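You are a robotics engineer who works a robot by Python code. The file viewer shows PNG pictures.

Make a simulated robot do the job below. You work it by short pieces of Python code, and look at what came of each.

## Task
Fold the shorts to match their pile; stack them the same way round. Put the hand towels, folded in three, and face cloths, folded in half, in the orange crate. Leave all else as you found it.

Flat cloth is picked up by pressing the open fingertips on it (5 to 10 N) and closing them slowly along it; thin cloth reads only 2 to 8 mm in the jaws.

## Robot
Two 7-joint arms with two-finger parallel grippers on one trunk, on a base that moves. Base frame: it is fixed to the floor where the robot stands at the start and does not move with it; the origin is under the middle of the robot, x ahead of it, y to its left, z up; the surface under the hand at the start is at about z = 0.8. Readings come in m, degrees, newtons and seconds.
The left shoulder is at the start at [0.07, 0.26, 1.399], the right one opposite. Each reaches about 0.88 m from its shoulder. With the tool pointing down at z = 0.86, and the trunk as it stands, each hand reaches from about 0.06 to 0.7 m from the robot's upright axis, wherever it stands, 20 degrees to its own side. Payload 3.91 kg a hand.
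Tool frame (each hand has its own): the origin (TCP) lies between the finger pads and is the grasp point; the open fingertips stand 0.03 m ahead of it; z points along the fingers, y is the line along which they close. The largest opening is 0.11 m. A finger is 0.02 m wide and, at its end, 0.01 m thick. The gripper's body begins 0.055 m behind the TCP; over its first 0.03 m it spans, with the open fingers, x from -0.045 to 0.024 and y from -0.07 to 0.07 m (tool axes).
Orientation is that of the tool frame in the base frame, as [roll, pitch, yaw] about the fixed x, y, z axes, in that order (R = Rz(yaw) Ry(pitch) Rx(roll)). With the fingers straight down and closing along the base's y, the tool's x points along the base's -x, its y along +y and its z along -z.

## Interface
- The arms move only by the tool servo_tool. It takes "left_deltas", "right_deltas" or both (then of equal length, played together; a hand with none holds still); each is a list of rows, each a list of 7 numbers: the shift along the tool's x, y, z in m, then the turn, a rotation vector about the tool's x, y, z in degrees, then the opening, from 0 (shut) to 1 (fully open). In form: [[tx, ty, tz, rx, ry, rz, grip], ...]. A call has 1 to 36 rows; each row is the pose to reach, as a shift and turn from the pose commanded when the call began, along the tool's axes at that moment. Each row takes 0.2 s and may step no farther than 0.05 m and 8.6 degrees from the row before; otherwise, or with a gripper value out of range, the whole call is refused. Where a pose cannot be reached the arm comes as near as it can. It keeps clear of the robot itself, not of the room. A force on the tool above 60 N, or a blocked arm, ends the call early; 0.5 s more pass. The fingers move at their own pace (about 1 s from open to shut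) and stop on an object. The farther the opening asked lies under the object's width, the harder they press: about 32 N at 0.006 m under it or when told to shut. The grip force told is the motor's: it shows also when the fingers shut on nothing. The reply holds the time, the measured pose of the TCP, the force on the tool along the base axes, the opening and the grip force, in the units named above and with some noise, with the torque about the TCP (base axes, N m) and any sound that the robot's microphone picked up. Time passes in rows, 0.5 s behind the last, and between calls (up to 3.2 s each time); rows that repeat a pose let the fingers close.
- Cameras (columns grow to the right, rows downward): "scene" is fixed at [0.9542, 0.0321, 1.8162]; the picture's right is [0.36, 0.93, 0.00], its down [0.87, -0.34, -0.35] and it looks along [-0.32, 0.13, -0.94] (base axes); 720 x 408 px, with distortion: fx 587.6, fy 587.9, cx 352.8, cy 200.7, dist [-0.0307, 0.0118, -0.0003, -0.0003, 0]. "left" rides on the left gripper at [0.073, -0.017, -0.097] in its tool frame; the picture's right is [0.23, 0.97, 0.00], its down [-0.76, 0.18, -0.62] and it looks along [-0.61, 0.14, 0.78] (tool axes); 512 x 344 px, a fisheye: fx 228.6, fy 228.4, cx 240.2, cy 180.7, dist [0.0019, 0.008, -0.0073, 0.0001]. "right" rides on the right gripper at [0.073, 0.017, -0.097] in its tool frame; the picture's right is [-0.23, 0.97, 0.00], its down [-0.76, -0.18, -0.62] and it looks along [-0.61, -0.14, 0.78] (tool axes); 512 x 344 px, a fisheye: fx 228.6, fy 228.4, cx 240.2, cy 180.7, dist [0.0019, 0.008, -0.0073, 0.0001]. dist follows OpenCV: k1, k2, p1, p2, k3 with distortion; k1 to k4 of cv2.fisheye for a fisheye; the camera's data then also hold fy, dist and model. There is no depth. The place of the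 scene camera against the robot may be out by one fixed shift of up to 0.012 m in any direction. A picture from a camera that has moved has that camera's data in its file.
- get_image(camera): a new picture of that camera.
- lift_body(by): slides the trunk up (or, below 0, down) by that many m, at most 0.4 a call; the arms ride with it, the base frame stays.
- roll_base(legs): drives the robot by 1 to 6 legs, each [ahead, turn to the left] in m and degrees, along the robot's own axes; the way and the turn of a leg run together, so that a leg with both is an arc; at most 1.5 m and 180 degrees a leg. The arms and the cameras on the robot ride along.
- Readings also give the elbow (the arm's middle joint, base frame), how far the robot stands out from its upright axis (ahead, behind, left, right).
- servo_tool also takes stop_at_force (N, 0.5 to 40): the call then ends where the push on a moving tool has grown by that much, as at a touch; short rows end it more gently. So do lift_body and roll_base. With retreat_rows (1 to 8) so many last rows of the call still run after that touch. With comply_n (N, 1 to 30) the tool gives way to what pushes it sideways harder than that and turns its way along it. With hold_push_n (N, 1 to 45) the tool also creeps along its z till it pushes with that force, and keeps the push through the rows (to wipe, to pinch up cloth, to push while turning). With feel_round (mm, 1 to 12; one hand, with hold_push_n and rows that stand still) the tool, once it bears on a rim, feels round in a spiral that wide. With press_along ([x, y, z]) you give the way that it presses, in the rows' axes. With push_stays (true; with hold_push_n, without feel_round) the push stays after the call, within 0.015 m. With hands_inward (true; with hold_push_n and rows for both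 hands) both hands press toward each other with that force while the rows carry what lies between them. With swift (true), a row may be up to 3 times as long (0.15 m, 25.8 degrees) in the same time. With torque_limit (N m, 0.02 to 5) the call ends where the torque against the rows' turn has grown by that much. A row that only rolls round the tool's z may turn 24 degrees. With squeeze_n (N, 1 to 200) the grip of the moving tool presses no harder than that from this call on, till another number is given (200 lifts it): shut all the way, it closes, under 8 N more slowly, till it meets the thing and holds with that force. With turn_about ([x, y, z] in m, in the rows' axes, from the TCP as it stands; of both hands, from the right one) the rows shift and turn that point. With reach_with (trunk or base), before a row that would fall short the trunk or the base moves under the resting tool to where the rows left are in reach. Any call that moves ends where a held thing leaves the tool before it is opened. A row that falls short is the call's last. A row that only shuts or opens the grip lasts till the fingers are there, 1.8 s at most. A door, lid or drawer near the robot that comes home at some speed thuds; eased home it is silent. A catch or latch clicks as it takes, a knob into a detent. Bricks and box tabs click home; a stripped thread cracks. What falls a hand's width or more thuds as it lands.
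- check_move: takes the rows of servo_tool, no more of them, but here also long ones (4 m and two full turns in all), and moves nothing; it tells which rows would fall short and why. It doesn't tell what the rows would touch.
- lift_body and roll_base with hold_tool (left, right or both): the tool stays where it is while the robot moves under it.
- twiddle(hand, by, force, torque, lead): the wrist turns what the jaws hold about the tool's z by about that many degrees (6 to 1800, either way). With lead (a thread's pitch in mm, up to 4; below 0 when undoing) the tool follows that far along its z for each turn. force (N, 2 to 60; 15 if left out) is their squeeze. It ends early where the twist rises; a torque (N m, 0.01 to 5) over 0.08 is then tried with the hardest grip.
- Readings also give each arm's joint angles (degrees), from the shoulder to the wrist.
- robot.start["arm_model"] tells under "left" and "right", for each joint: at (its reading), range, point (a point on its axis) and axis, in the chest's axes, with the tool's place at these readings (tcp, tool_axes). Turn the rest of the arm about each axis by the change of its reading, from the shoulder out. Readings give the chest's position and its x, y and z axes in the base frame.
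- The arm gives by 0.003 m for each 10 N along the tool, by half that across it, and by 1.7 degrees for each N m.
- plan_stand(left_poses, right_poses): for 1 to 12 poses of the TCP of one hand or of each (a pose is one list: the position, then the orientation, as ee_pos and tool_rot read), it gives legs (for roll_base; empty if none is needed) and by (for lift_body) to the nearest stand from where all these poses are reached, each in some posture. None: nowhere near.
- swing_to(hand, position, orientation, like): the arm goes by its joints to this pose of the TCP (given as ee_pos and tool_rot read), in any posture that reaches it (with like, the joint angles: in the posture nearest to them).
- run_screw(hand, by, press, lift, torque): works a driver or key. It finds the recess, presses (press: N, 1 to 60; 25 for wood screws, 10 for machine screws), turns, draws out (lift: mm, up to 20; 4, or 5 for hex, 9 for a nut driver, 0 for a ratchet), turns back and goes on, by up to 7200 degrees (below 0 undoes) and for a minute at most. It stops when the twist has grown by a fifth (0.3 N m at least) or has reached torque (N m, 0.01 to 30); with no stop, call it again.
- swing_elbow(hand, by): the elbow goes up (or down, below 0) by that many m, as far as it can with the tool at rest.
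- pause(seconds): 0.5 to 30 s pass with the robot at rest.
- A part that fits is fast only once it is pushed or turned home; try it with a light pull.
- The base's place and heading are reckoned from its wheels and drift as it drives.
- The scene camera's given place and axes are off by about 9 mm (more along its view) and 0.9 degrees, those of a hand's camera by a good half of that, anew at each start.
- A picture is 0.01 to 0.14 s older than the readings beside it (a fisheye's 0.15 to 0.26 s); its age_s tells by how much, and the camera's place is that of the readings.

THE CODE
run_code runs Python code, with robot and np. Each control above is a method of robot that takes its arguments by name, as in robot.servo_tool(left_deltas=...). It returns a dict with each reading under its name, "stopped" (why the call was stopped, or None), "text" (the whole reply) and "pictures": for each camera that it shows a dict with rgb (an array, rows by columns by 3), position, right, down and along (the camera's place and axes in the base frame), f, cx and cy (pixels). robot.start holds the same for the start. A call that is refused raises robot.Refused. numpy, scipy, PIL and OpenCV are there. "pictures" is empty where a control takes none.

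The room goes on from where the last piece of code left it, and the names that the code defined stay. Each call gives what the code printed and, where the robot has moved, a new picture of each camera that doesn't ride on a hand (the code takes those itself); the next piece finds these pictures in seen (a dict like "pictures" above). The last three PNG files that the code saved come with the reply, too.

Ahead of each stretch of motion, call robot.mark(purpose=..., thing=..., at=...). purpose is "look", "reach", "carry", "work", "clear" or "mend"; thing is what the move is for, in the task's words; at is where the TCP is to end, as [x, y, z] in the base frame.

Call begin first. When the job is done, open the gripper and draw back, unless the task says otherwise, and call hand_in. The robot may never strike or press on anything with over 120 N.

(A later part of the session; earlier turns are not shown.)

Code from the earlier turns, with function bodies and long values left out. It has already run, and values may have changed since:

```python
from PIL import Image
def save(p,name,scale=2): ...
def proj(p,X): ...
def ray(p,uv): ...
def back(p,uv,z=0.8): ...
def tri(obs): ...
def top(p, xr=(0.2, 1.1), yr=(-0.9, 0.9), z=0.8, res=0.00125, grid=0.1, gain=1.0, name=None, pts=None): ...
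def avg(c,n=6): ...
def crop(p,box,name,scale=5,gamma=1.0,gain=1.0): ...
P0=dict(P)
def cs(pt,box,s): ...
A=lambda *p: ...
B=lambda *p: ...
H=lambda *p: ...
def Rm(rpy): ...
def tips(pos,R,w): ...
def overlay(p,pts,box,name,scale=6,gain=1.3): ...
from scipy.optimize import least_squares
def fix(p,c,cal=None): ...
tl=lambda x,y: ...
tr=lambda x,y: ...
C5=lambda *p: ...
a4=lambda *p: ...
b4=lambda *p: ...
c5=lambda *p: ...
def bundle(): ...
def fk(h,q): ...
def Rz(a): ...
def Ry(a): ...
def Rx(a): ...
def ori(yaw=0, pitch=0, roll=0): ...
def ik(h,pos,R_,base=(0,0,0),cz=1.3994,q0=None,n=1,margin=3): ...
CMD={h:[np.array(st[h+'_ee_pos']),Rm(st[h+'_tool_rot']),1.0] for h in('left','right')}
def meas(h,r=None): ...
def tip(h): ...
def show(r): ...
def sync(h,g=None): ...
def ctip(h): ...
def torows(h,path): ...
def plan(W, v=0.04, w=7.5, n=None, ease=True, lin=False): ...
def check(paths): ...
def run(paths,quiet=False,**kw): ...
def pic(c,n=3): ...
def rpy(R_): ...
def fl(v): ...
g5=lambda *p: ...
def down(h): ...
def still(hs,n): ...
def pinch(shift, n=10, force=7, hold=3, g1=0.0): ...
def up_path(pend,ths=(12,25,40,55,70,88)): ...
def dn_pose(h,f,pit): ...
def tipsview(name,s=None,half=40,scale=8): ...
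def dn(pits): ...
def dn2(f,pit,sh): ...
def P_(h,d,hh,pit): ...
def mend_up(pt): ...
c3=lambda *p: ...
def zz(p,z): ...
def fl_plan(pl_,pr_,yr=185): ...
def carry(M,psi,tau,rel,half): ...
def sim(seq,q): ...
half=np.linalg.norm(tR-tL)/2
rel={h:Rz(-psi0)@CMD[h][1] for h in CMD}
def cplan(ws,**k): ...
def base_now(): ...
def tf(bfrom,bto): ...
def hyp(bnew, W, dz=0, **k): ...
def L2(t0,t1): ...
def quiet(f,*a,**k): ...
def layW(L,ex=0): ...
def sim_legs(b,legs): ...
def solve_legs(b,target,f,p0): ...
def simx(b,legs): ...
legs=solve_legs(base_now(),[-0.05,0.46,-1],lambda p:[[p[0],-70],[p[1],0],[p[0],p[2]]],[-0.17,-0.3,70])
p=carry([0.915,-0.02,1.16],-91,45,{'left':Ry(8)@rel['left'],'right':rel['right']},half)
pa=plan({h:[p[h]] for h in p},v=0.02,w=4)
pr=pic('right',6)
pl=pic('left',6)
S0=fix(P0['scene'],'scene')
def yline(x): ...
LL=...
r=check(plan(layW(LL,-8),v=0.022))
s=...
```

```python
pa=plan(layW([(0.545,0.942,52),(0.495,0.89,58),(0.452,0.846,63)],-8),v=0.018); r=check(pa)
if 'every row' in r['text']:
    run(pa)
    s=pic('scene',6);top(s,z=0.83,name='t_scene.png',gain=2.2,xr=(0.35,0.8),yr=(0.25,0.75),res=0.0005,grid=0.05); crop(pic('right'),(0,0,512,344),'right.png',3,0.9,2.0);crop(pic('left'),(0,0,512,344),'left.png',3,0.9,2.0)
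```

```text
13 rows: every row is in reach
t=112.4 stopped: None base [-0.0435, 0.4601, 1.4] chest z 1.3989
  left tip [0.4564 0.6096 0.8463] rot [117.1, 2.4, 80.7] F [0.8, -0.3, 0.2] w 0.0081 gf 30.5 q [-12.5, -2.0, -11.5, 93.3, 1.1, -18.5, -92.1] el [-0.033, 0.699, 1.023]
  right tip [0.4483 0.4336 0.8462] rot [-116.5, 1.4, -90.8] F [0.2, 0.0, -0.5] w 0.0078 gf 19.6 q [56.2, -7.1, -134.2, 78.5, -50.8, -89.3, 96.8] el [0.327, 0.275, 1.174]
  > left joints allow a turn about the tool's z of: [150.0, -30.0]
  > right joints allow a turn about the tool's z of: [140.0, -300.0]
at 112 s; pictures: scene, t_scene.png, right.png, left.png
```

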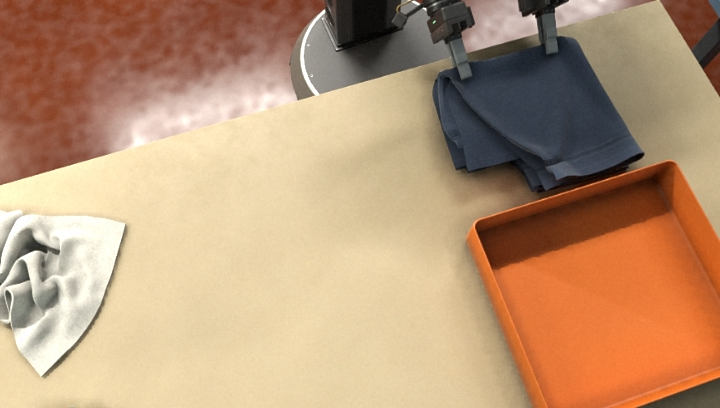

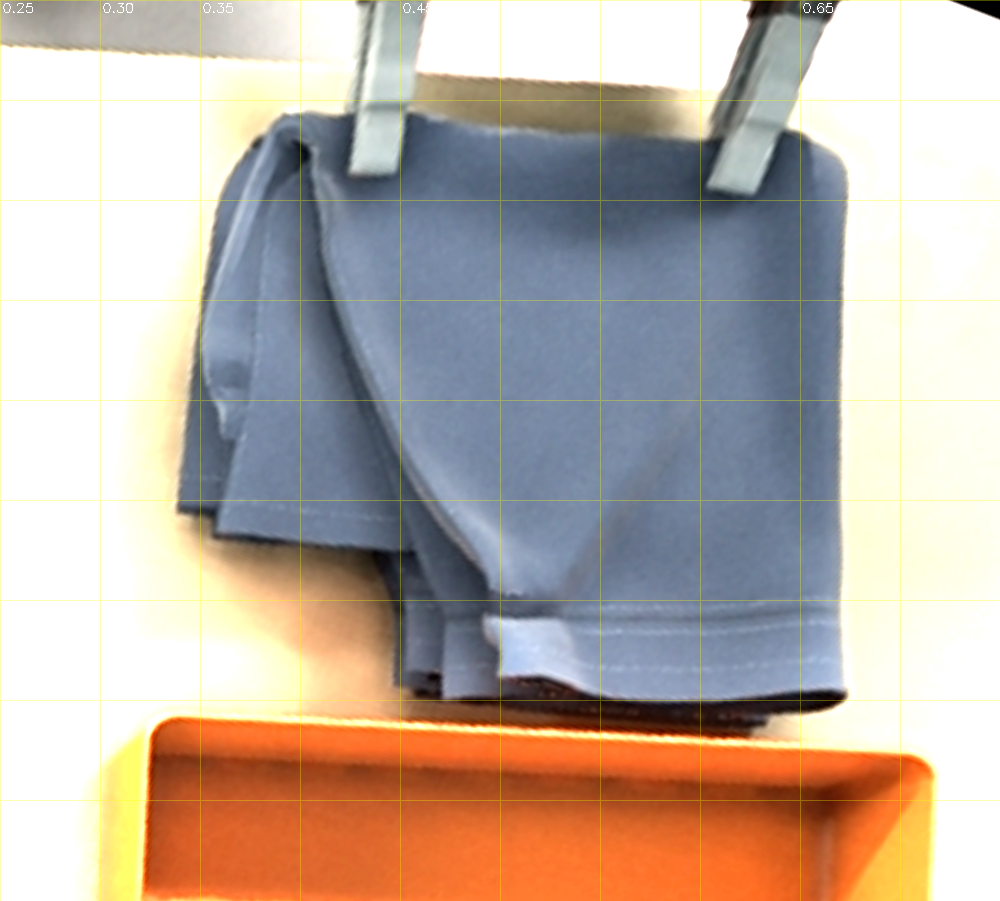

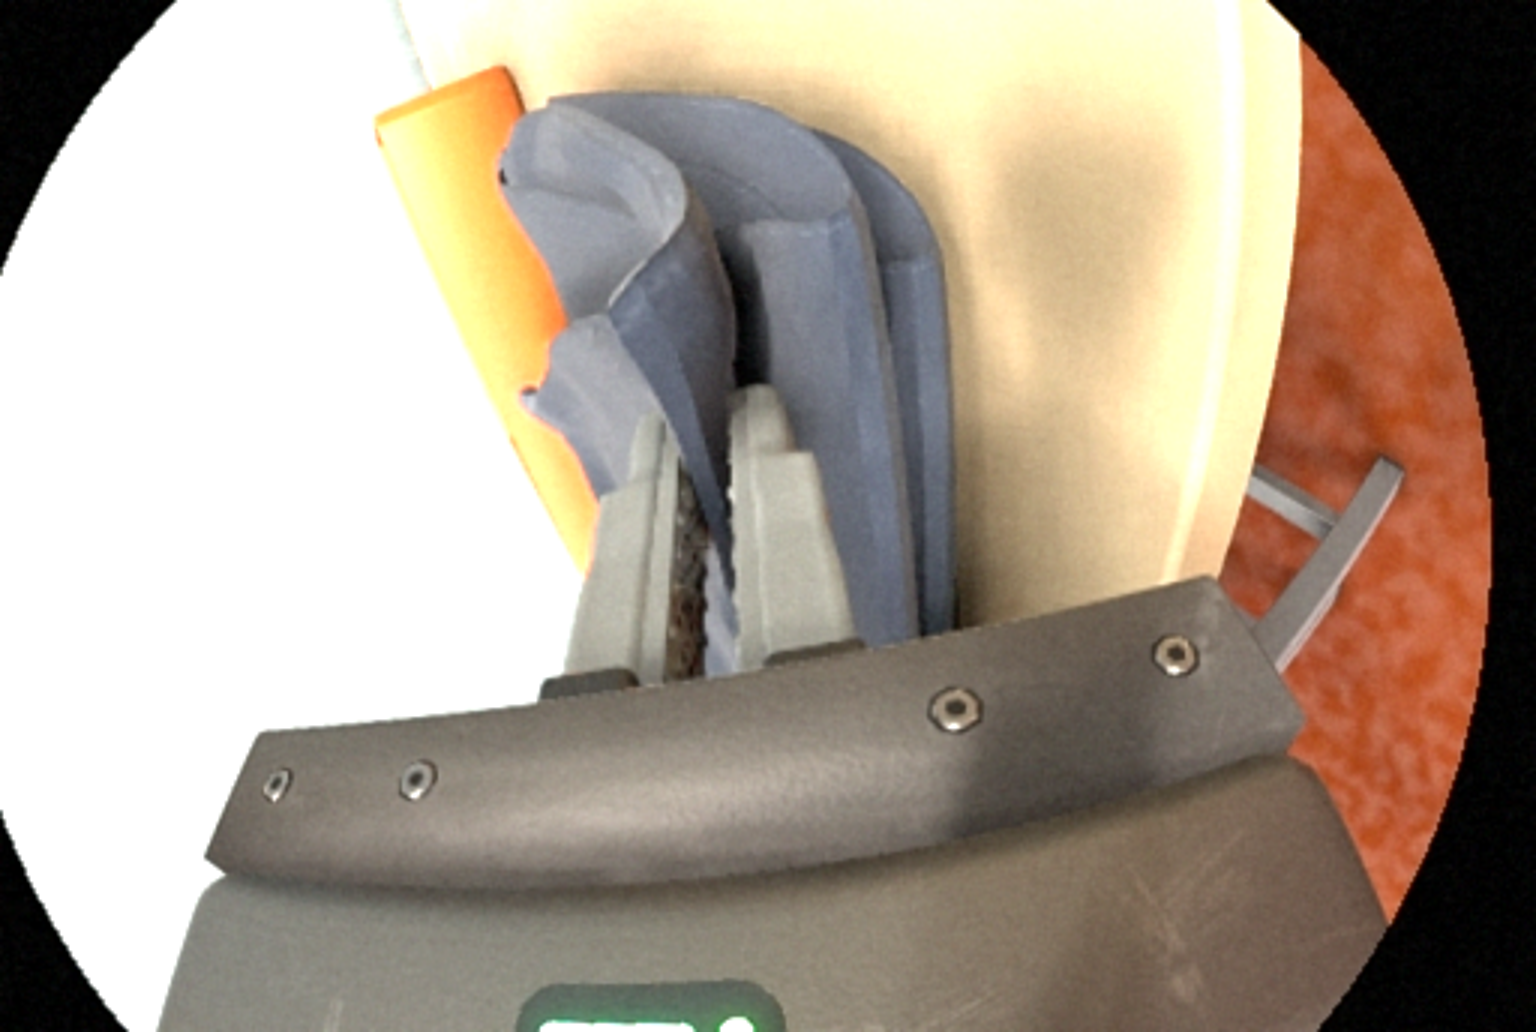

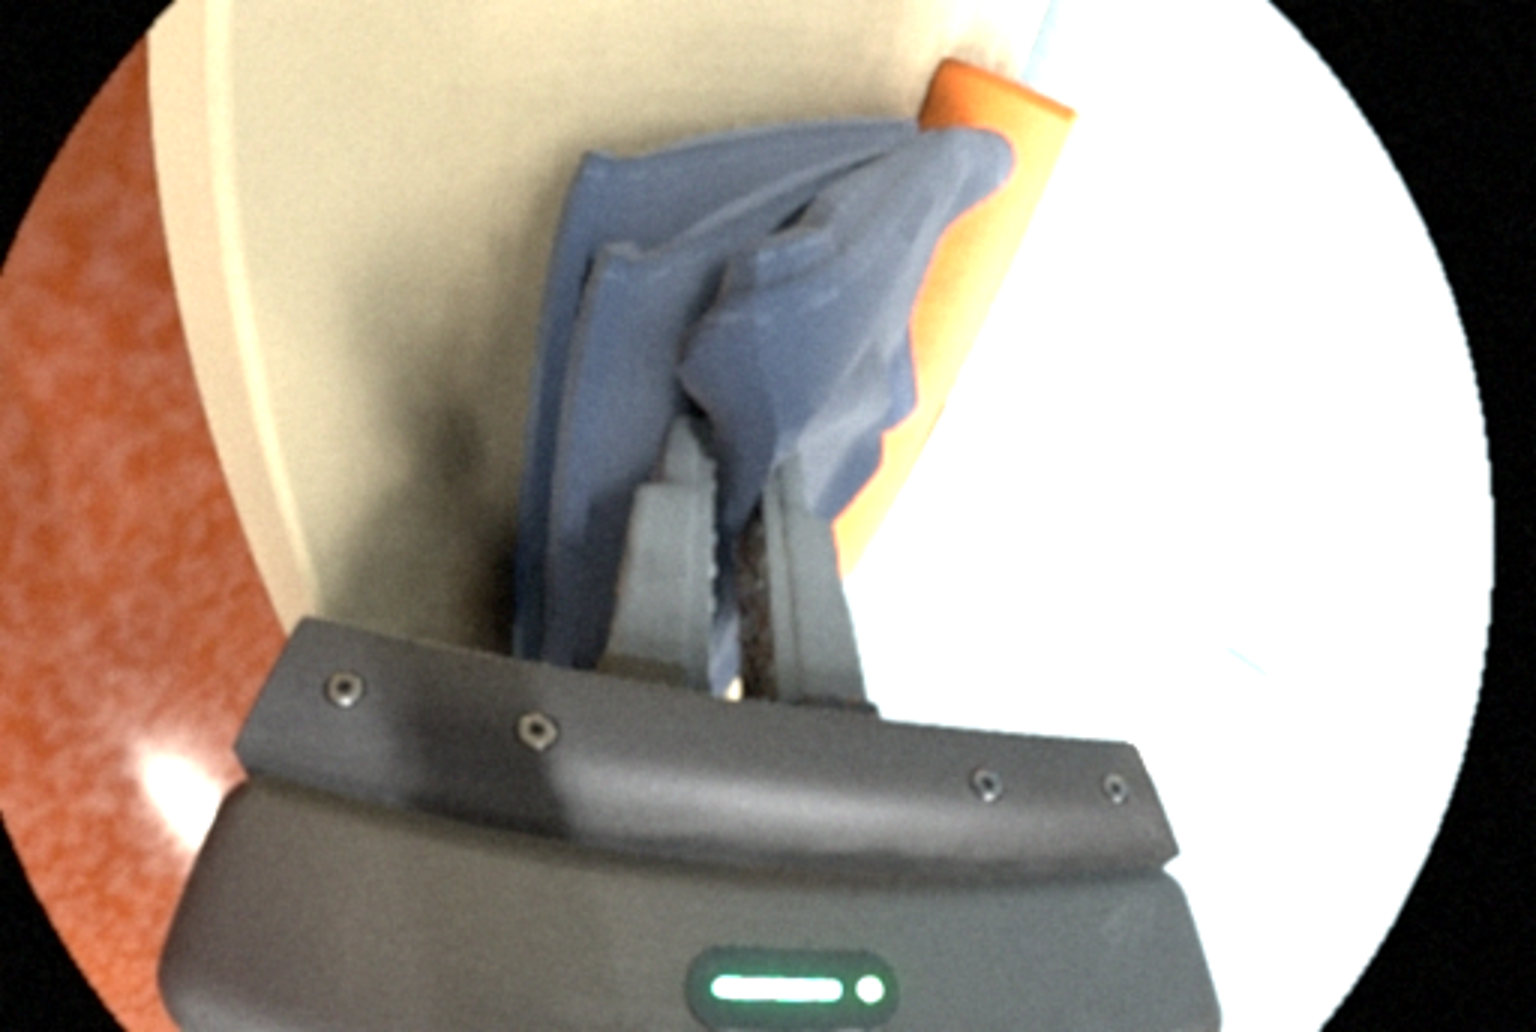

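```python
W={}
for h in('left','right'):
    t0=ctip(h)+[0,-0.003,-0.003];R_=CMD[h][1]; y=R_[:,1]*np.sign(R_[2,1]); bk=-Rz(-3)@[1,0,0]
    W[h]=[(t0,R_,0.0),(t0+y*0.004,R_,0.145),(t0+y*0.009,R_,0.24),(t0+y*0.009+bk*0.002,R_,0.24),(t0+y*0.009+bk*0.004,R_,0.24)]+[(t0+y*0.009+bk*d,R_,0.24) for d in (0.012,0.024,0.038,0.052,0.062)]
r=check(W)
if 'every row' in r['text']:
    robot.mark(purpose='clear',thing='shorts',at=fl(W['left'][-1][0]))
    run(W)
    s=pic('scene',6);top(s,z=0.83,name='t_scene.png',gain=2.2,xr=(0.35,0.8),yr=(0.25,0.75),res=0.0005,grid=0.05); crop(pic('right'),(0,0,512,344),'right.png',3,0.9,2.0);crop(pic('left'),(0,0,512,344),'left.png',3,0.9,2.0)
```

```text
10 rows: every row is in reach
t=115.6 stopped: None base [-0.0436, 0.4601, 1.4] chest z 1.399
  left tip [0.3994 0.6092 0.8523] rot [116.7, 2.2, 80.7] F [1.9, -0.9, 2.9] w 0.0255 gf 0.1 q [-21.1, -1.7, -12.1, 100.4, 1.8, -16.7, -93.8] el [-0.089, 0.699, 1.035]
  right tip [0.3902 0.4337 0.8508] rot [-116.5, 1.4, -90.8] F [-0.2, -0.5, -0.5] w 0.0268 gf 0.0 q [48.4, -2.6, -124.8, 84.8, -56.9, -102.2, 94.2] el [0.3, 0.249, 1.136]
  > left joints allow a turn about the tool's z of: [100.0, -40.0]
  > right joints allow a turn about the tool's z of: [120.0, -80.0]
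at 116 s; pictures: scene, t_scene.png, right.png, left.png
```

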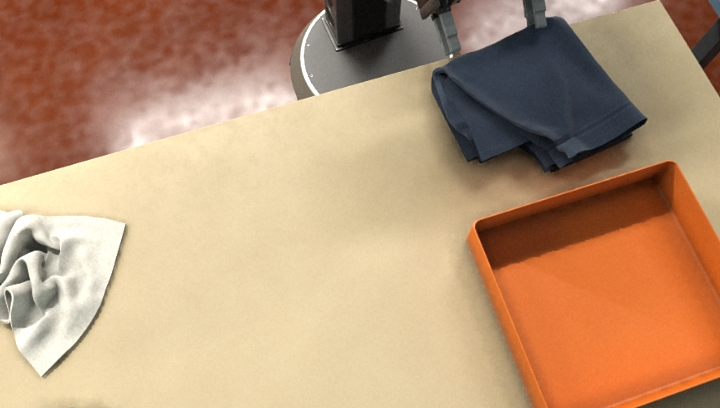

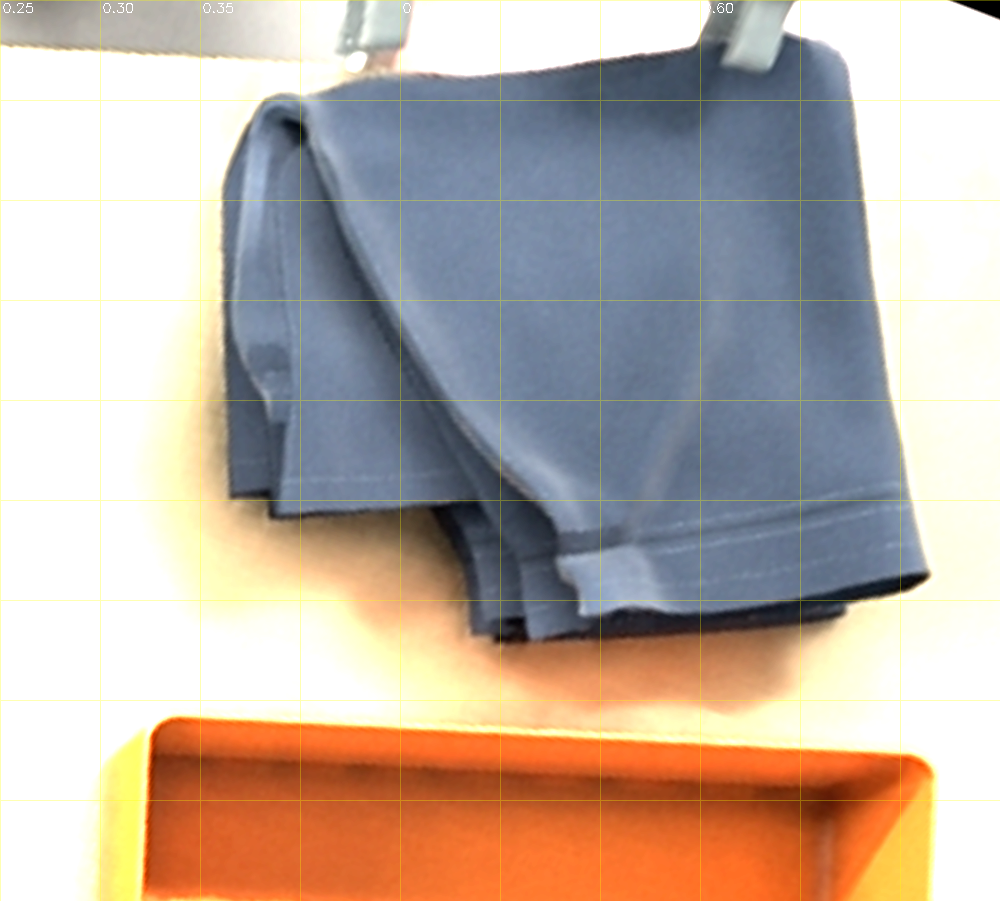

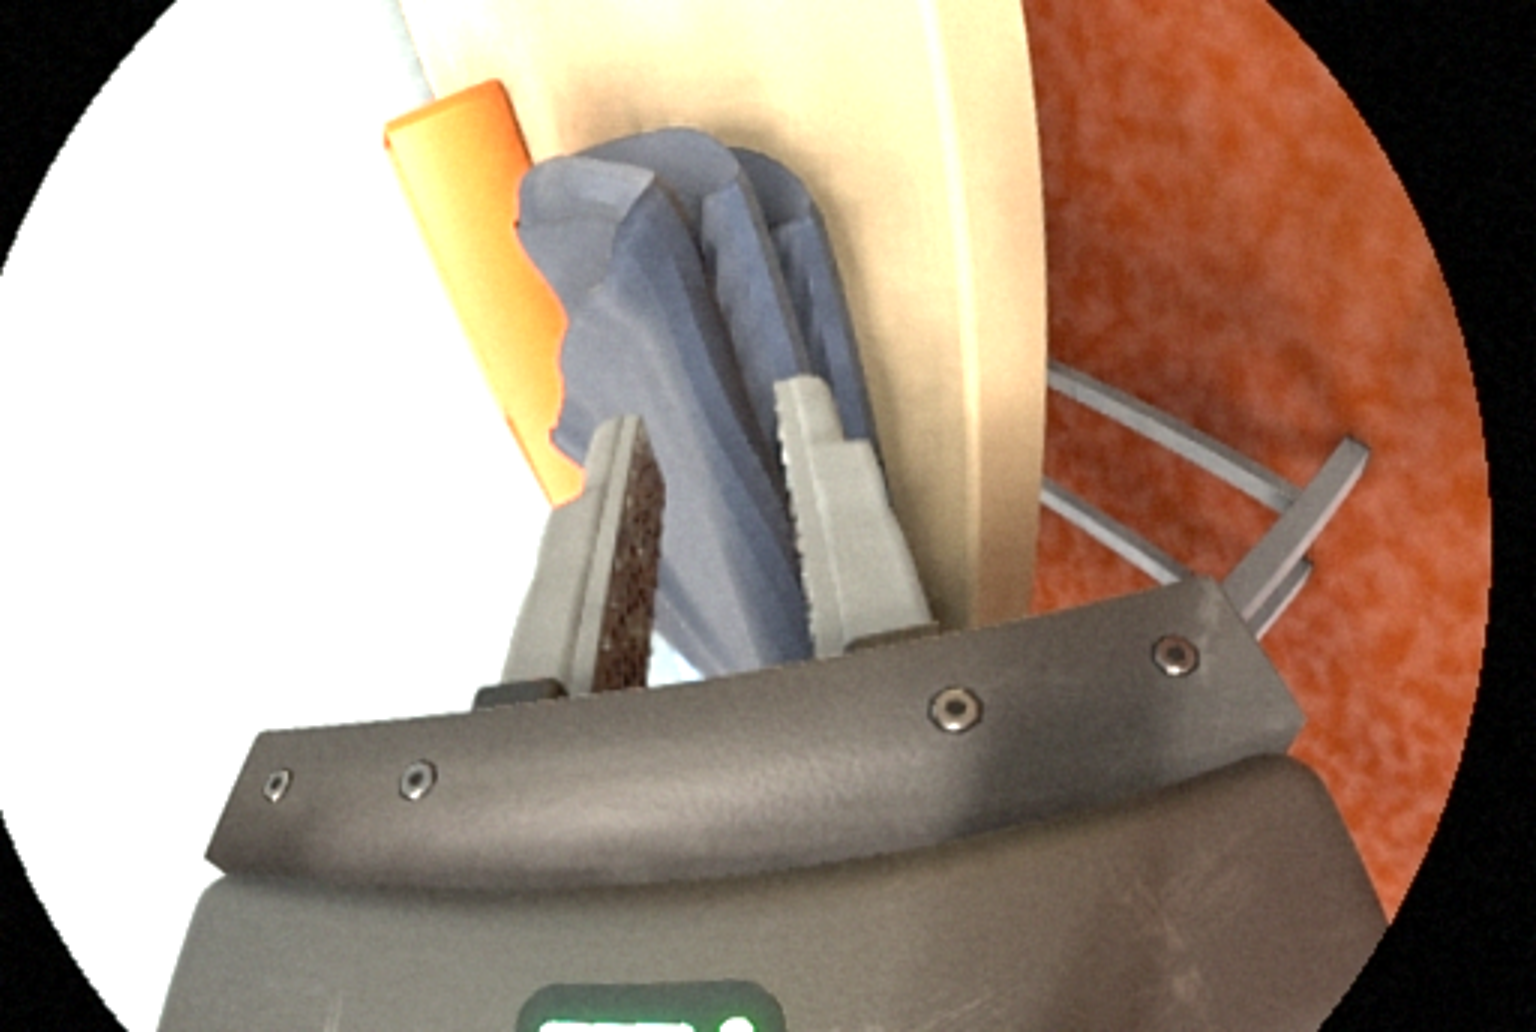

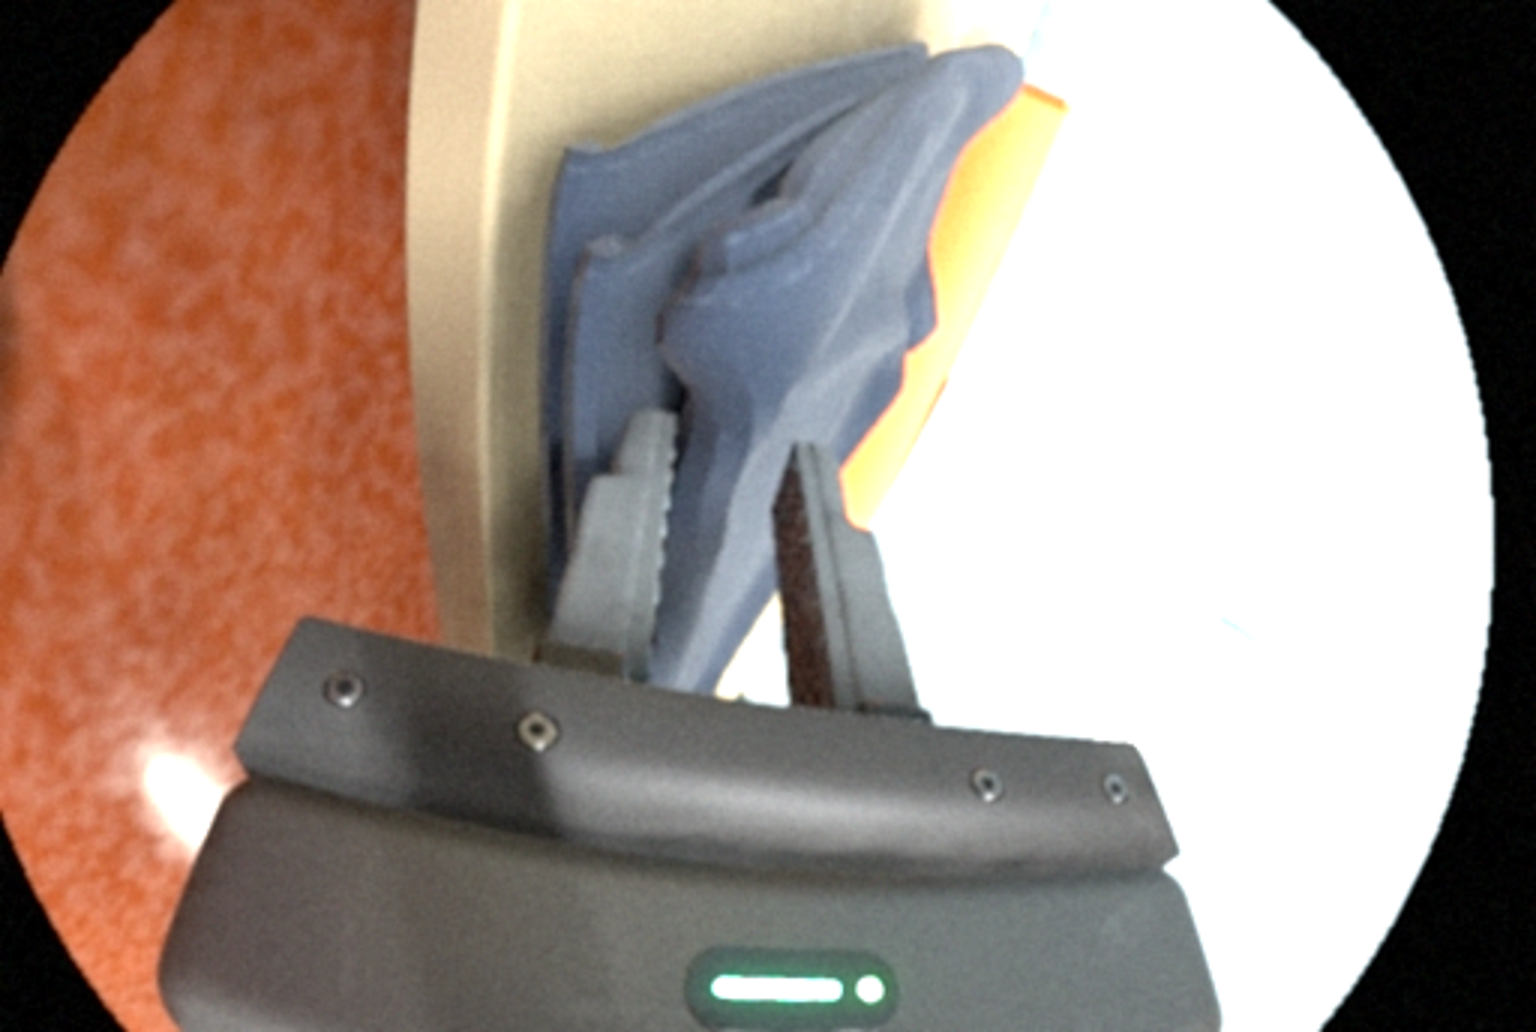

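```python
robot.mark(purpose='mend',thing='pile of shorts',at=[0.43,0.606,0.865])
t0=ctip('left');R_=CMD['left'][1];fw=Rz(-3)@[1,0,0]
run({'left':[(t0+fw*d,R_,0.24) for d in (0.004,0.012,0.022,0.034,0.046,0.055,0.06)]})
s=pic('scene',6);a=top(s,z=0.82,gain=2.2,xr=(0.35,0.8),yr=(0.25,0.75),res=0.0006,grid=0.05);b=top(S0,z=0.82,gain=2.2,xr=(0.35,0.8),yr=(0.25,0.75),res=0.0006,grid=0.05)
Image.fromarray(np.hstack([a,b])).save('a.png')
```

```text
t=117.3 stopped: None base [-0.0435, 0.4601, 1.4] chest z 1.3984
  left tip [0.4569 0.6069 0.8517] rot [117.0, 2.2, 80.9] F [-3.0, -0.1, 5.2] w 0.0255 gf 0.0 q [-12.7, -3.1, -10.9, 94.3, 1.0, -19.3, -93.4] el [-0.034, 0.692, 1.024]
  right tip [0.3903 0.4333 0.8504] rot [-116.4, 1.4, -90.8] F [-0.3, -0.5, -0.4] w 0.0268 gf 0.0 q [48.5, -2.6, -124.9, 84.7, -56.9, -102.0, 94.3] el [0.3, 0.249, 1.135]
  > left joints allow a turn about the tool's z of: [150.0, -30.0]
at 117 s; pictures: scene, a.png
```

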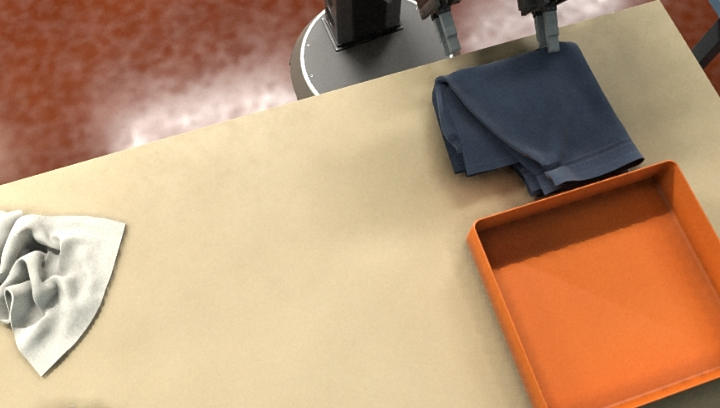

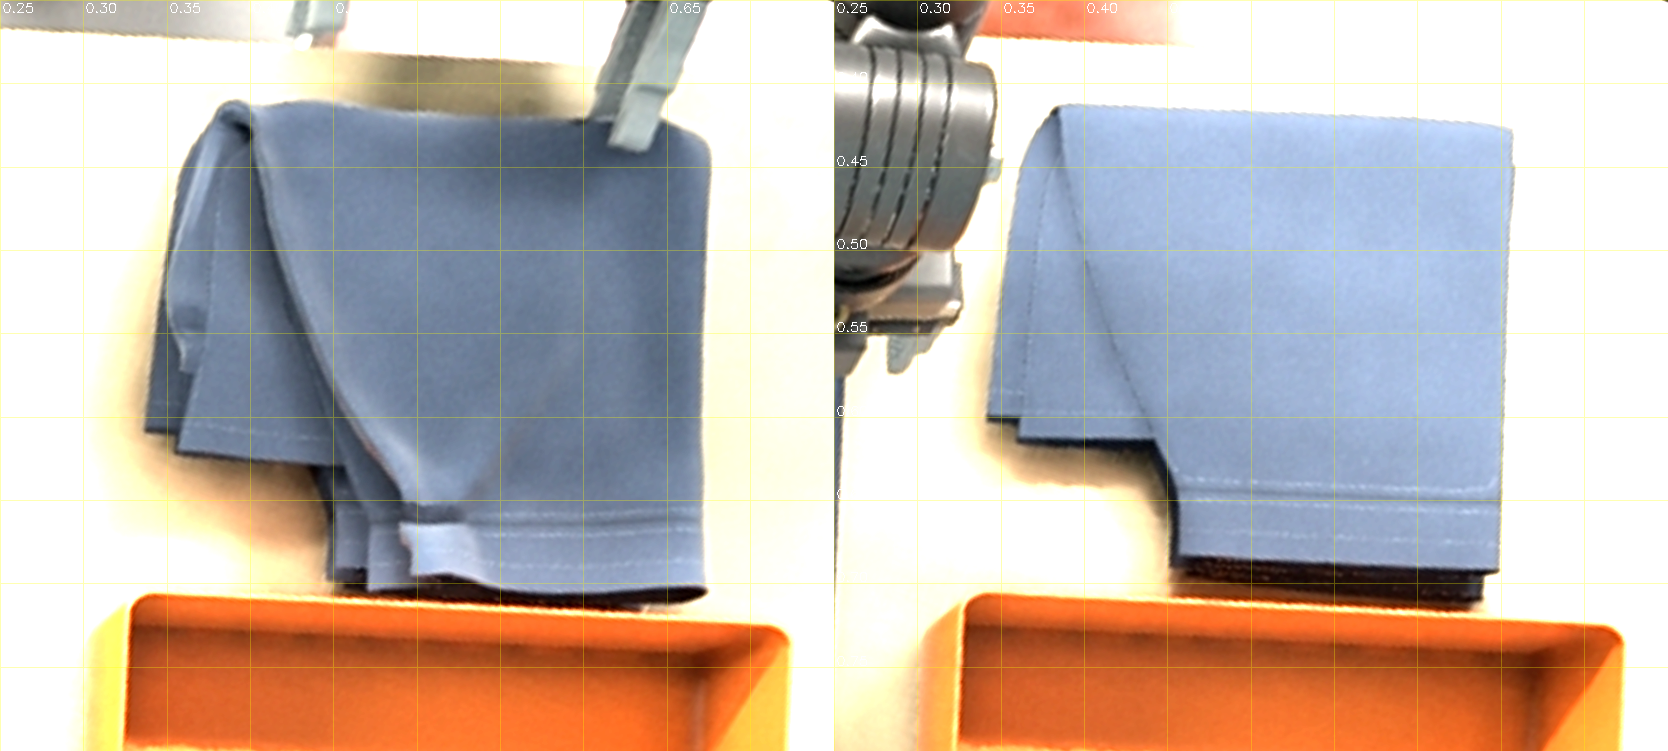

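```python
t0=ctip('left');R_=CMD['left'][1]
rows=[t0-fw*0.004,t0-fw*0.009,t0-fw*0.009+[0,0,0.003],t0-fw*0.009+[0,0,0.005]]+[t0-fw*d+[0,0,0.005+0.05*(d-0.009)] for d in (0.014,0.026,0.04,0.055,0.068)]
run({'left':[(p,R_,0.26) for p in rows]})
s=pic('scene',6);a=top(s,z=0.82,gain=2.2,xr=(0.35,0.8),yr=(0.25,0.75),res=0.0006,grid=0.05)
Image.fromarray(np.hstack([a,b])).save('a.png');crop(pic('right'),(0,0,512,344),'right.png',3,0.9,2.0);crop(pic('left'),(0,0,512,344),'left.png',3,0.9,2.0)
```

```text
t=120.2 stopped: None base [-0.0435, 0.4601, 1.4] chest z 1.3984
  left tip [0.3916 0.6096 0.8588] rot [117.1, 2.7, 80.9] F [-0.3, -0.1, 0.4] w 0.0285 gf 0.0 q [-22.5, -1.7, -12.1, 102.8, 1.8, -18.1, -93.6] el [-0.097, 0.699, 1.038]
  right tip [0.3905 0.4334 0.8501] rot [-116.5, 1.4, -90.8] F [-0.2, -0.3, -0.4] w 0.0268 gf 0.0 q [48.5, -2.6, -124.9, 84.8, -56.9, -102.1, 94.3] el [0.3, 0.249, 1.135]
  > left joints allow a turn about the tool's z of: [100.0, -40.0]
at 120 s; pictures: scene, a.png, right.png, left.png
```

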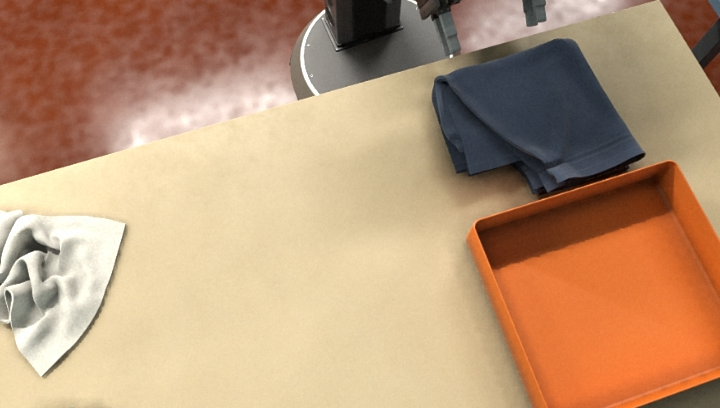

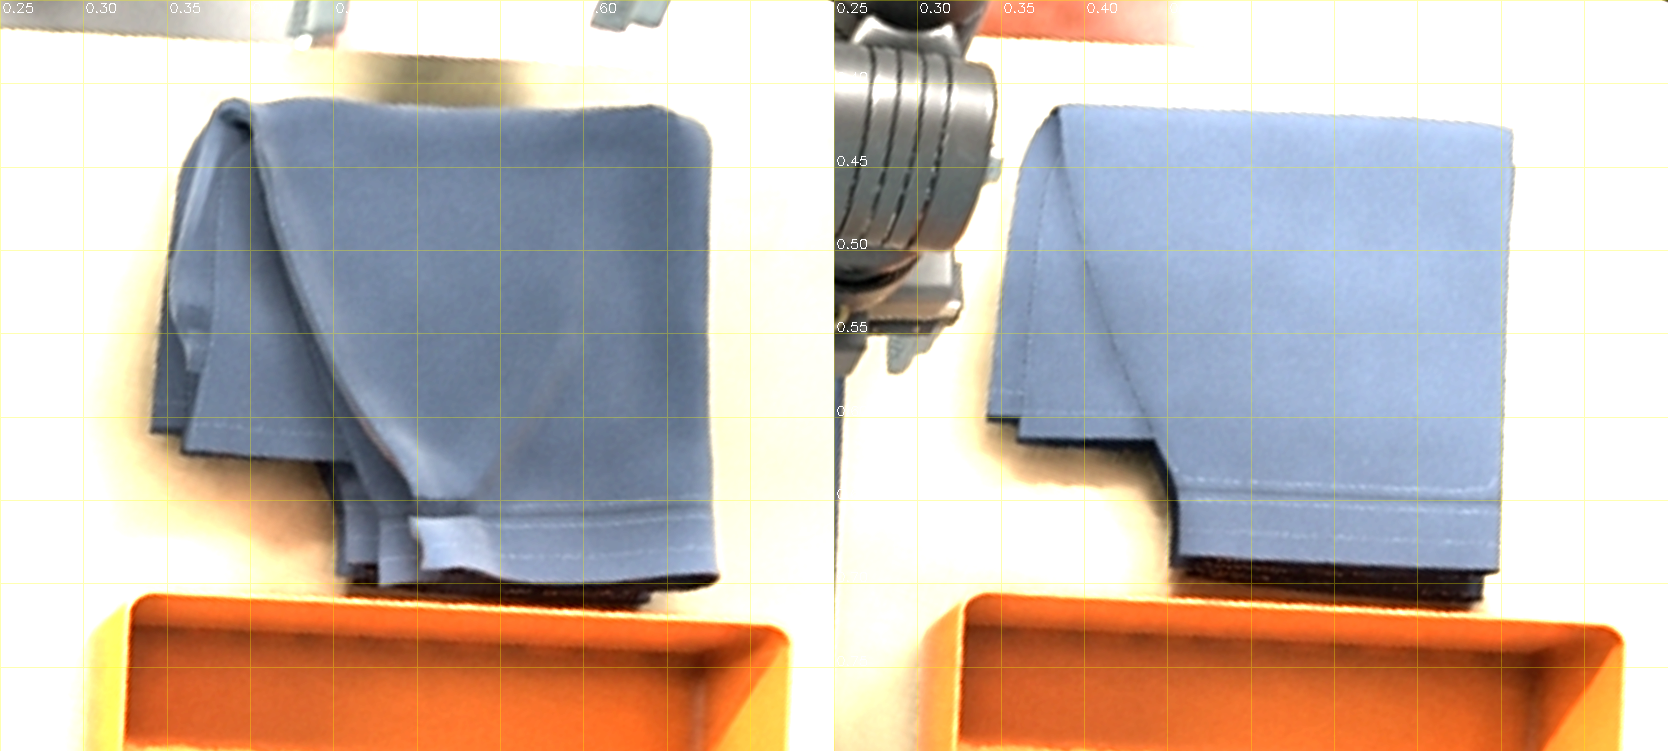

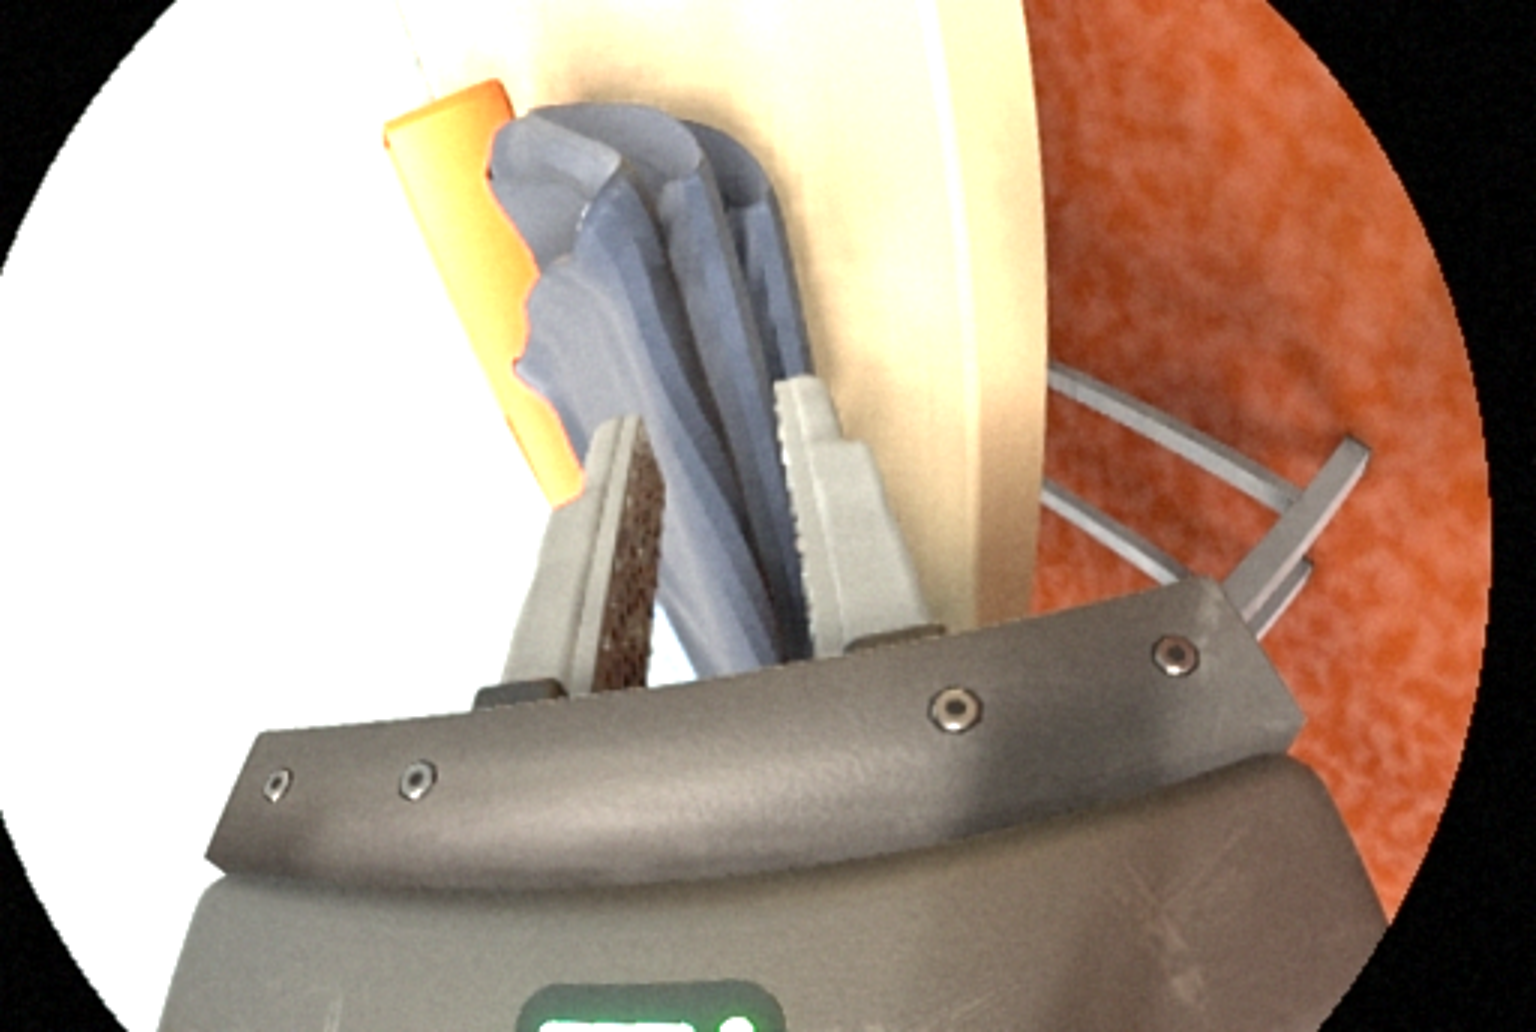

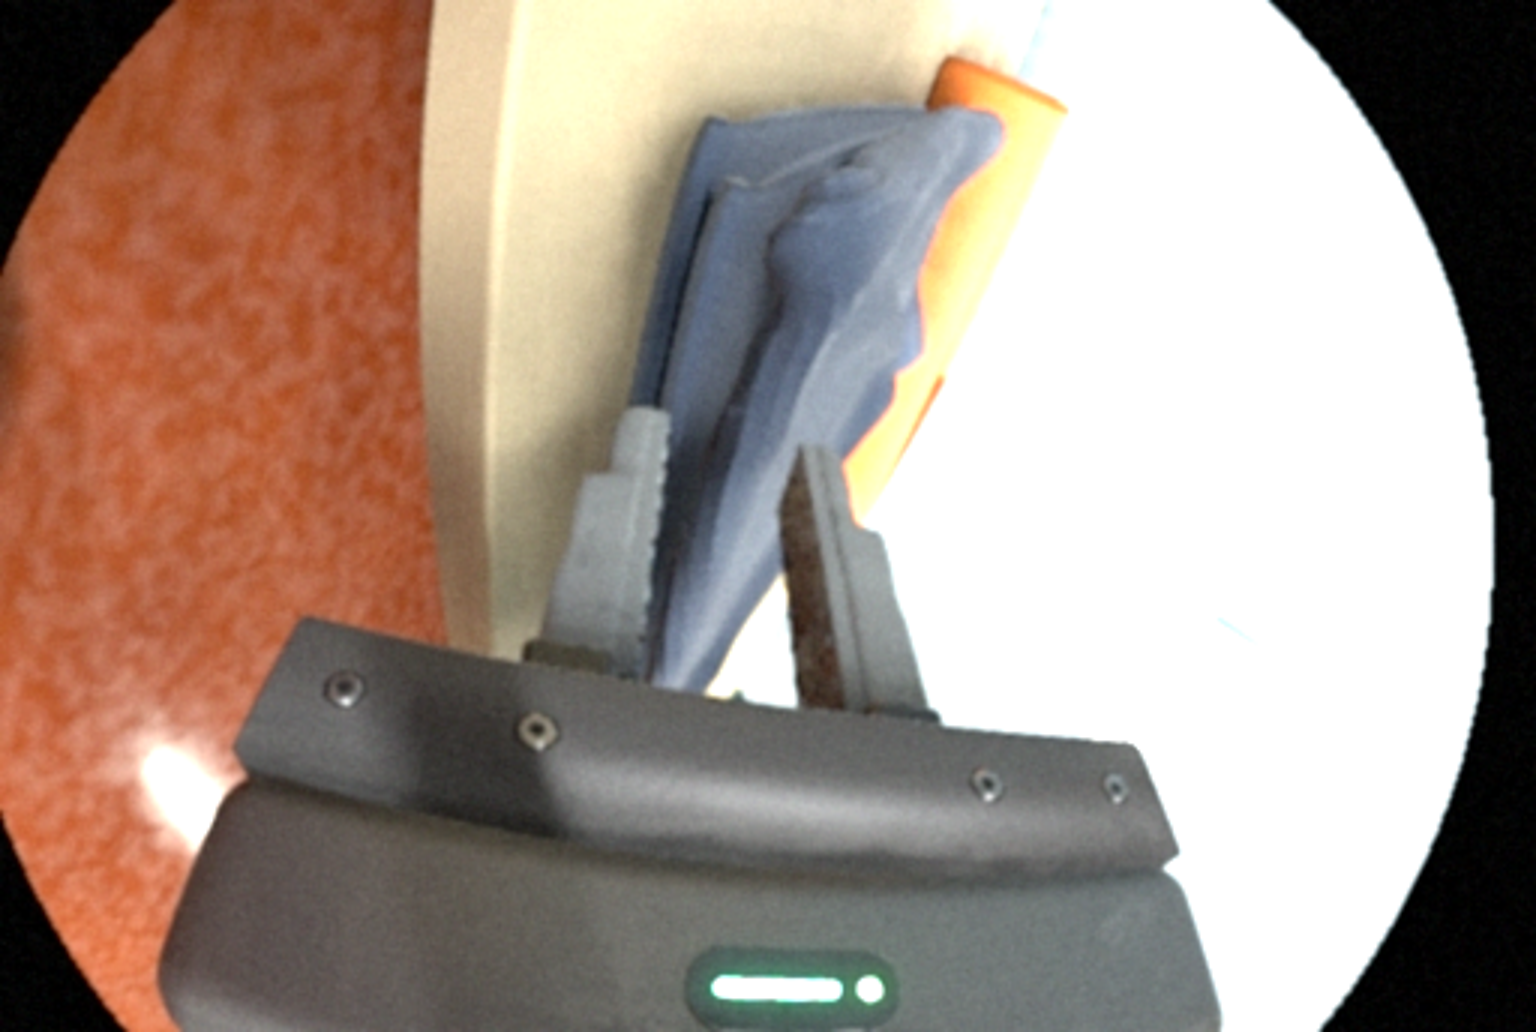

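```python
s=pic('scene',10); pr=pic('right',8); pl=pic('left',8)
crop(s,(420,20,670,210),'a.png',6,0.9,2.6)
u=proj(s,[0.691,0.505,0.82]); print(u)
print('corner',tri([(s,u),(pr,c3(515,362))]))
u2=proj(s,[0.697,0.681,0.82]); print('centre end',tri([(s,u2),(pl,c3(998,115))]))
crop(pr,(140,20,300,230),'b.png',6,0.9,2.4);crop(pl,(200,15,360,230),'c.png',6,0.9,2.4)
```

```text
[558.17796265 182.07139008]
corner (array([0.70057163, 0.48854241, 0.86265993]), [array([ 1.6, -1.3]), array([ 0.1, -1.8])])
centre end (array([0.70361278, 0.66719604, 0.84668098]), [array([ 1.8, -0.6]), array([-1.4,  0.9])])
at 120 s; pictures: a.png, b.png, c.png
```

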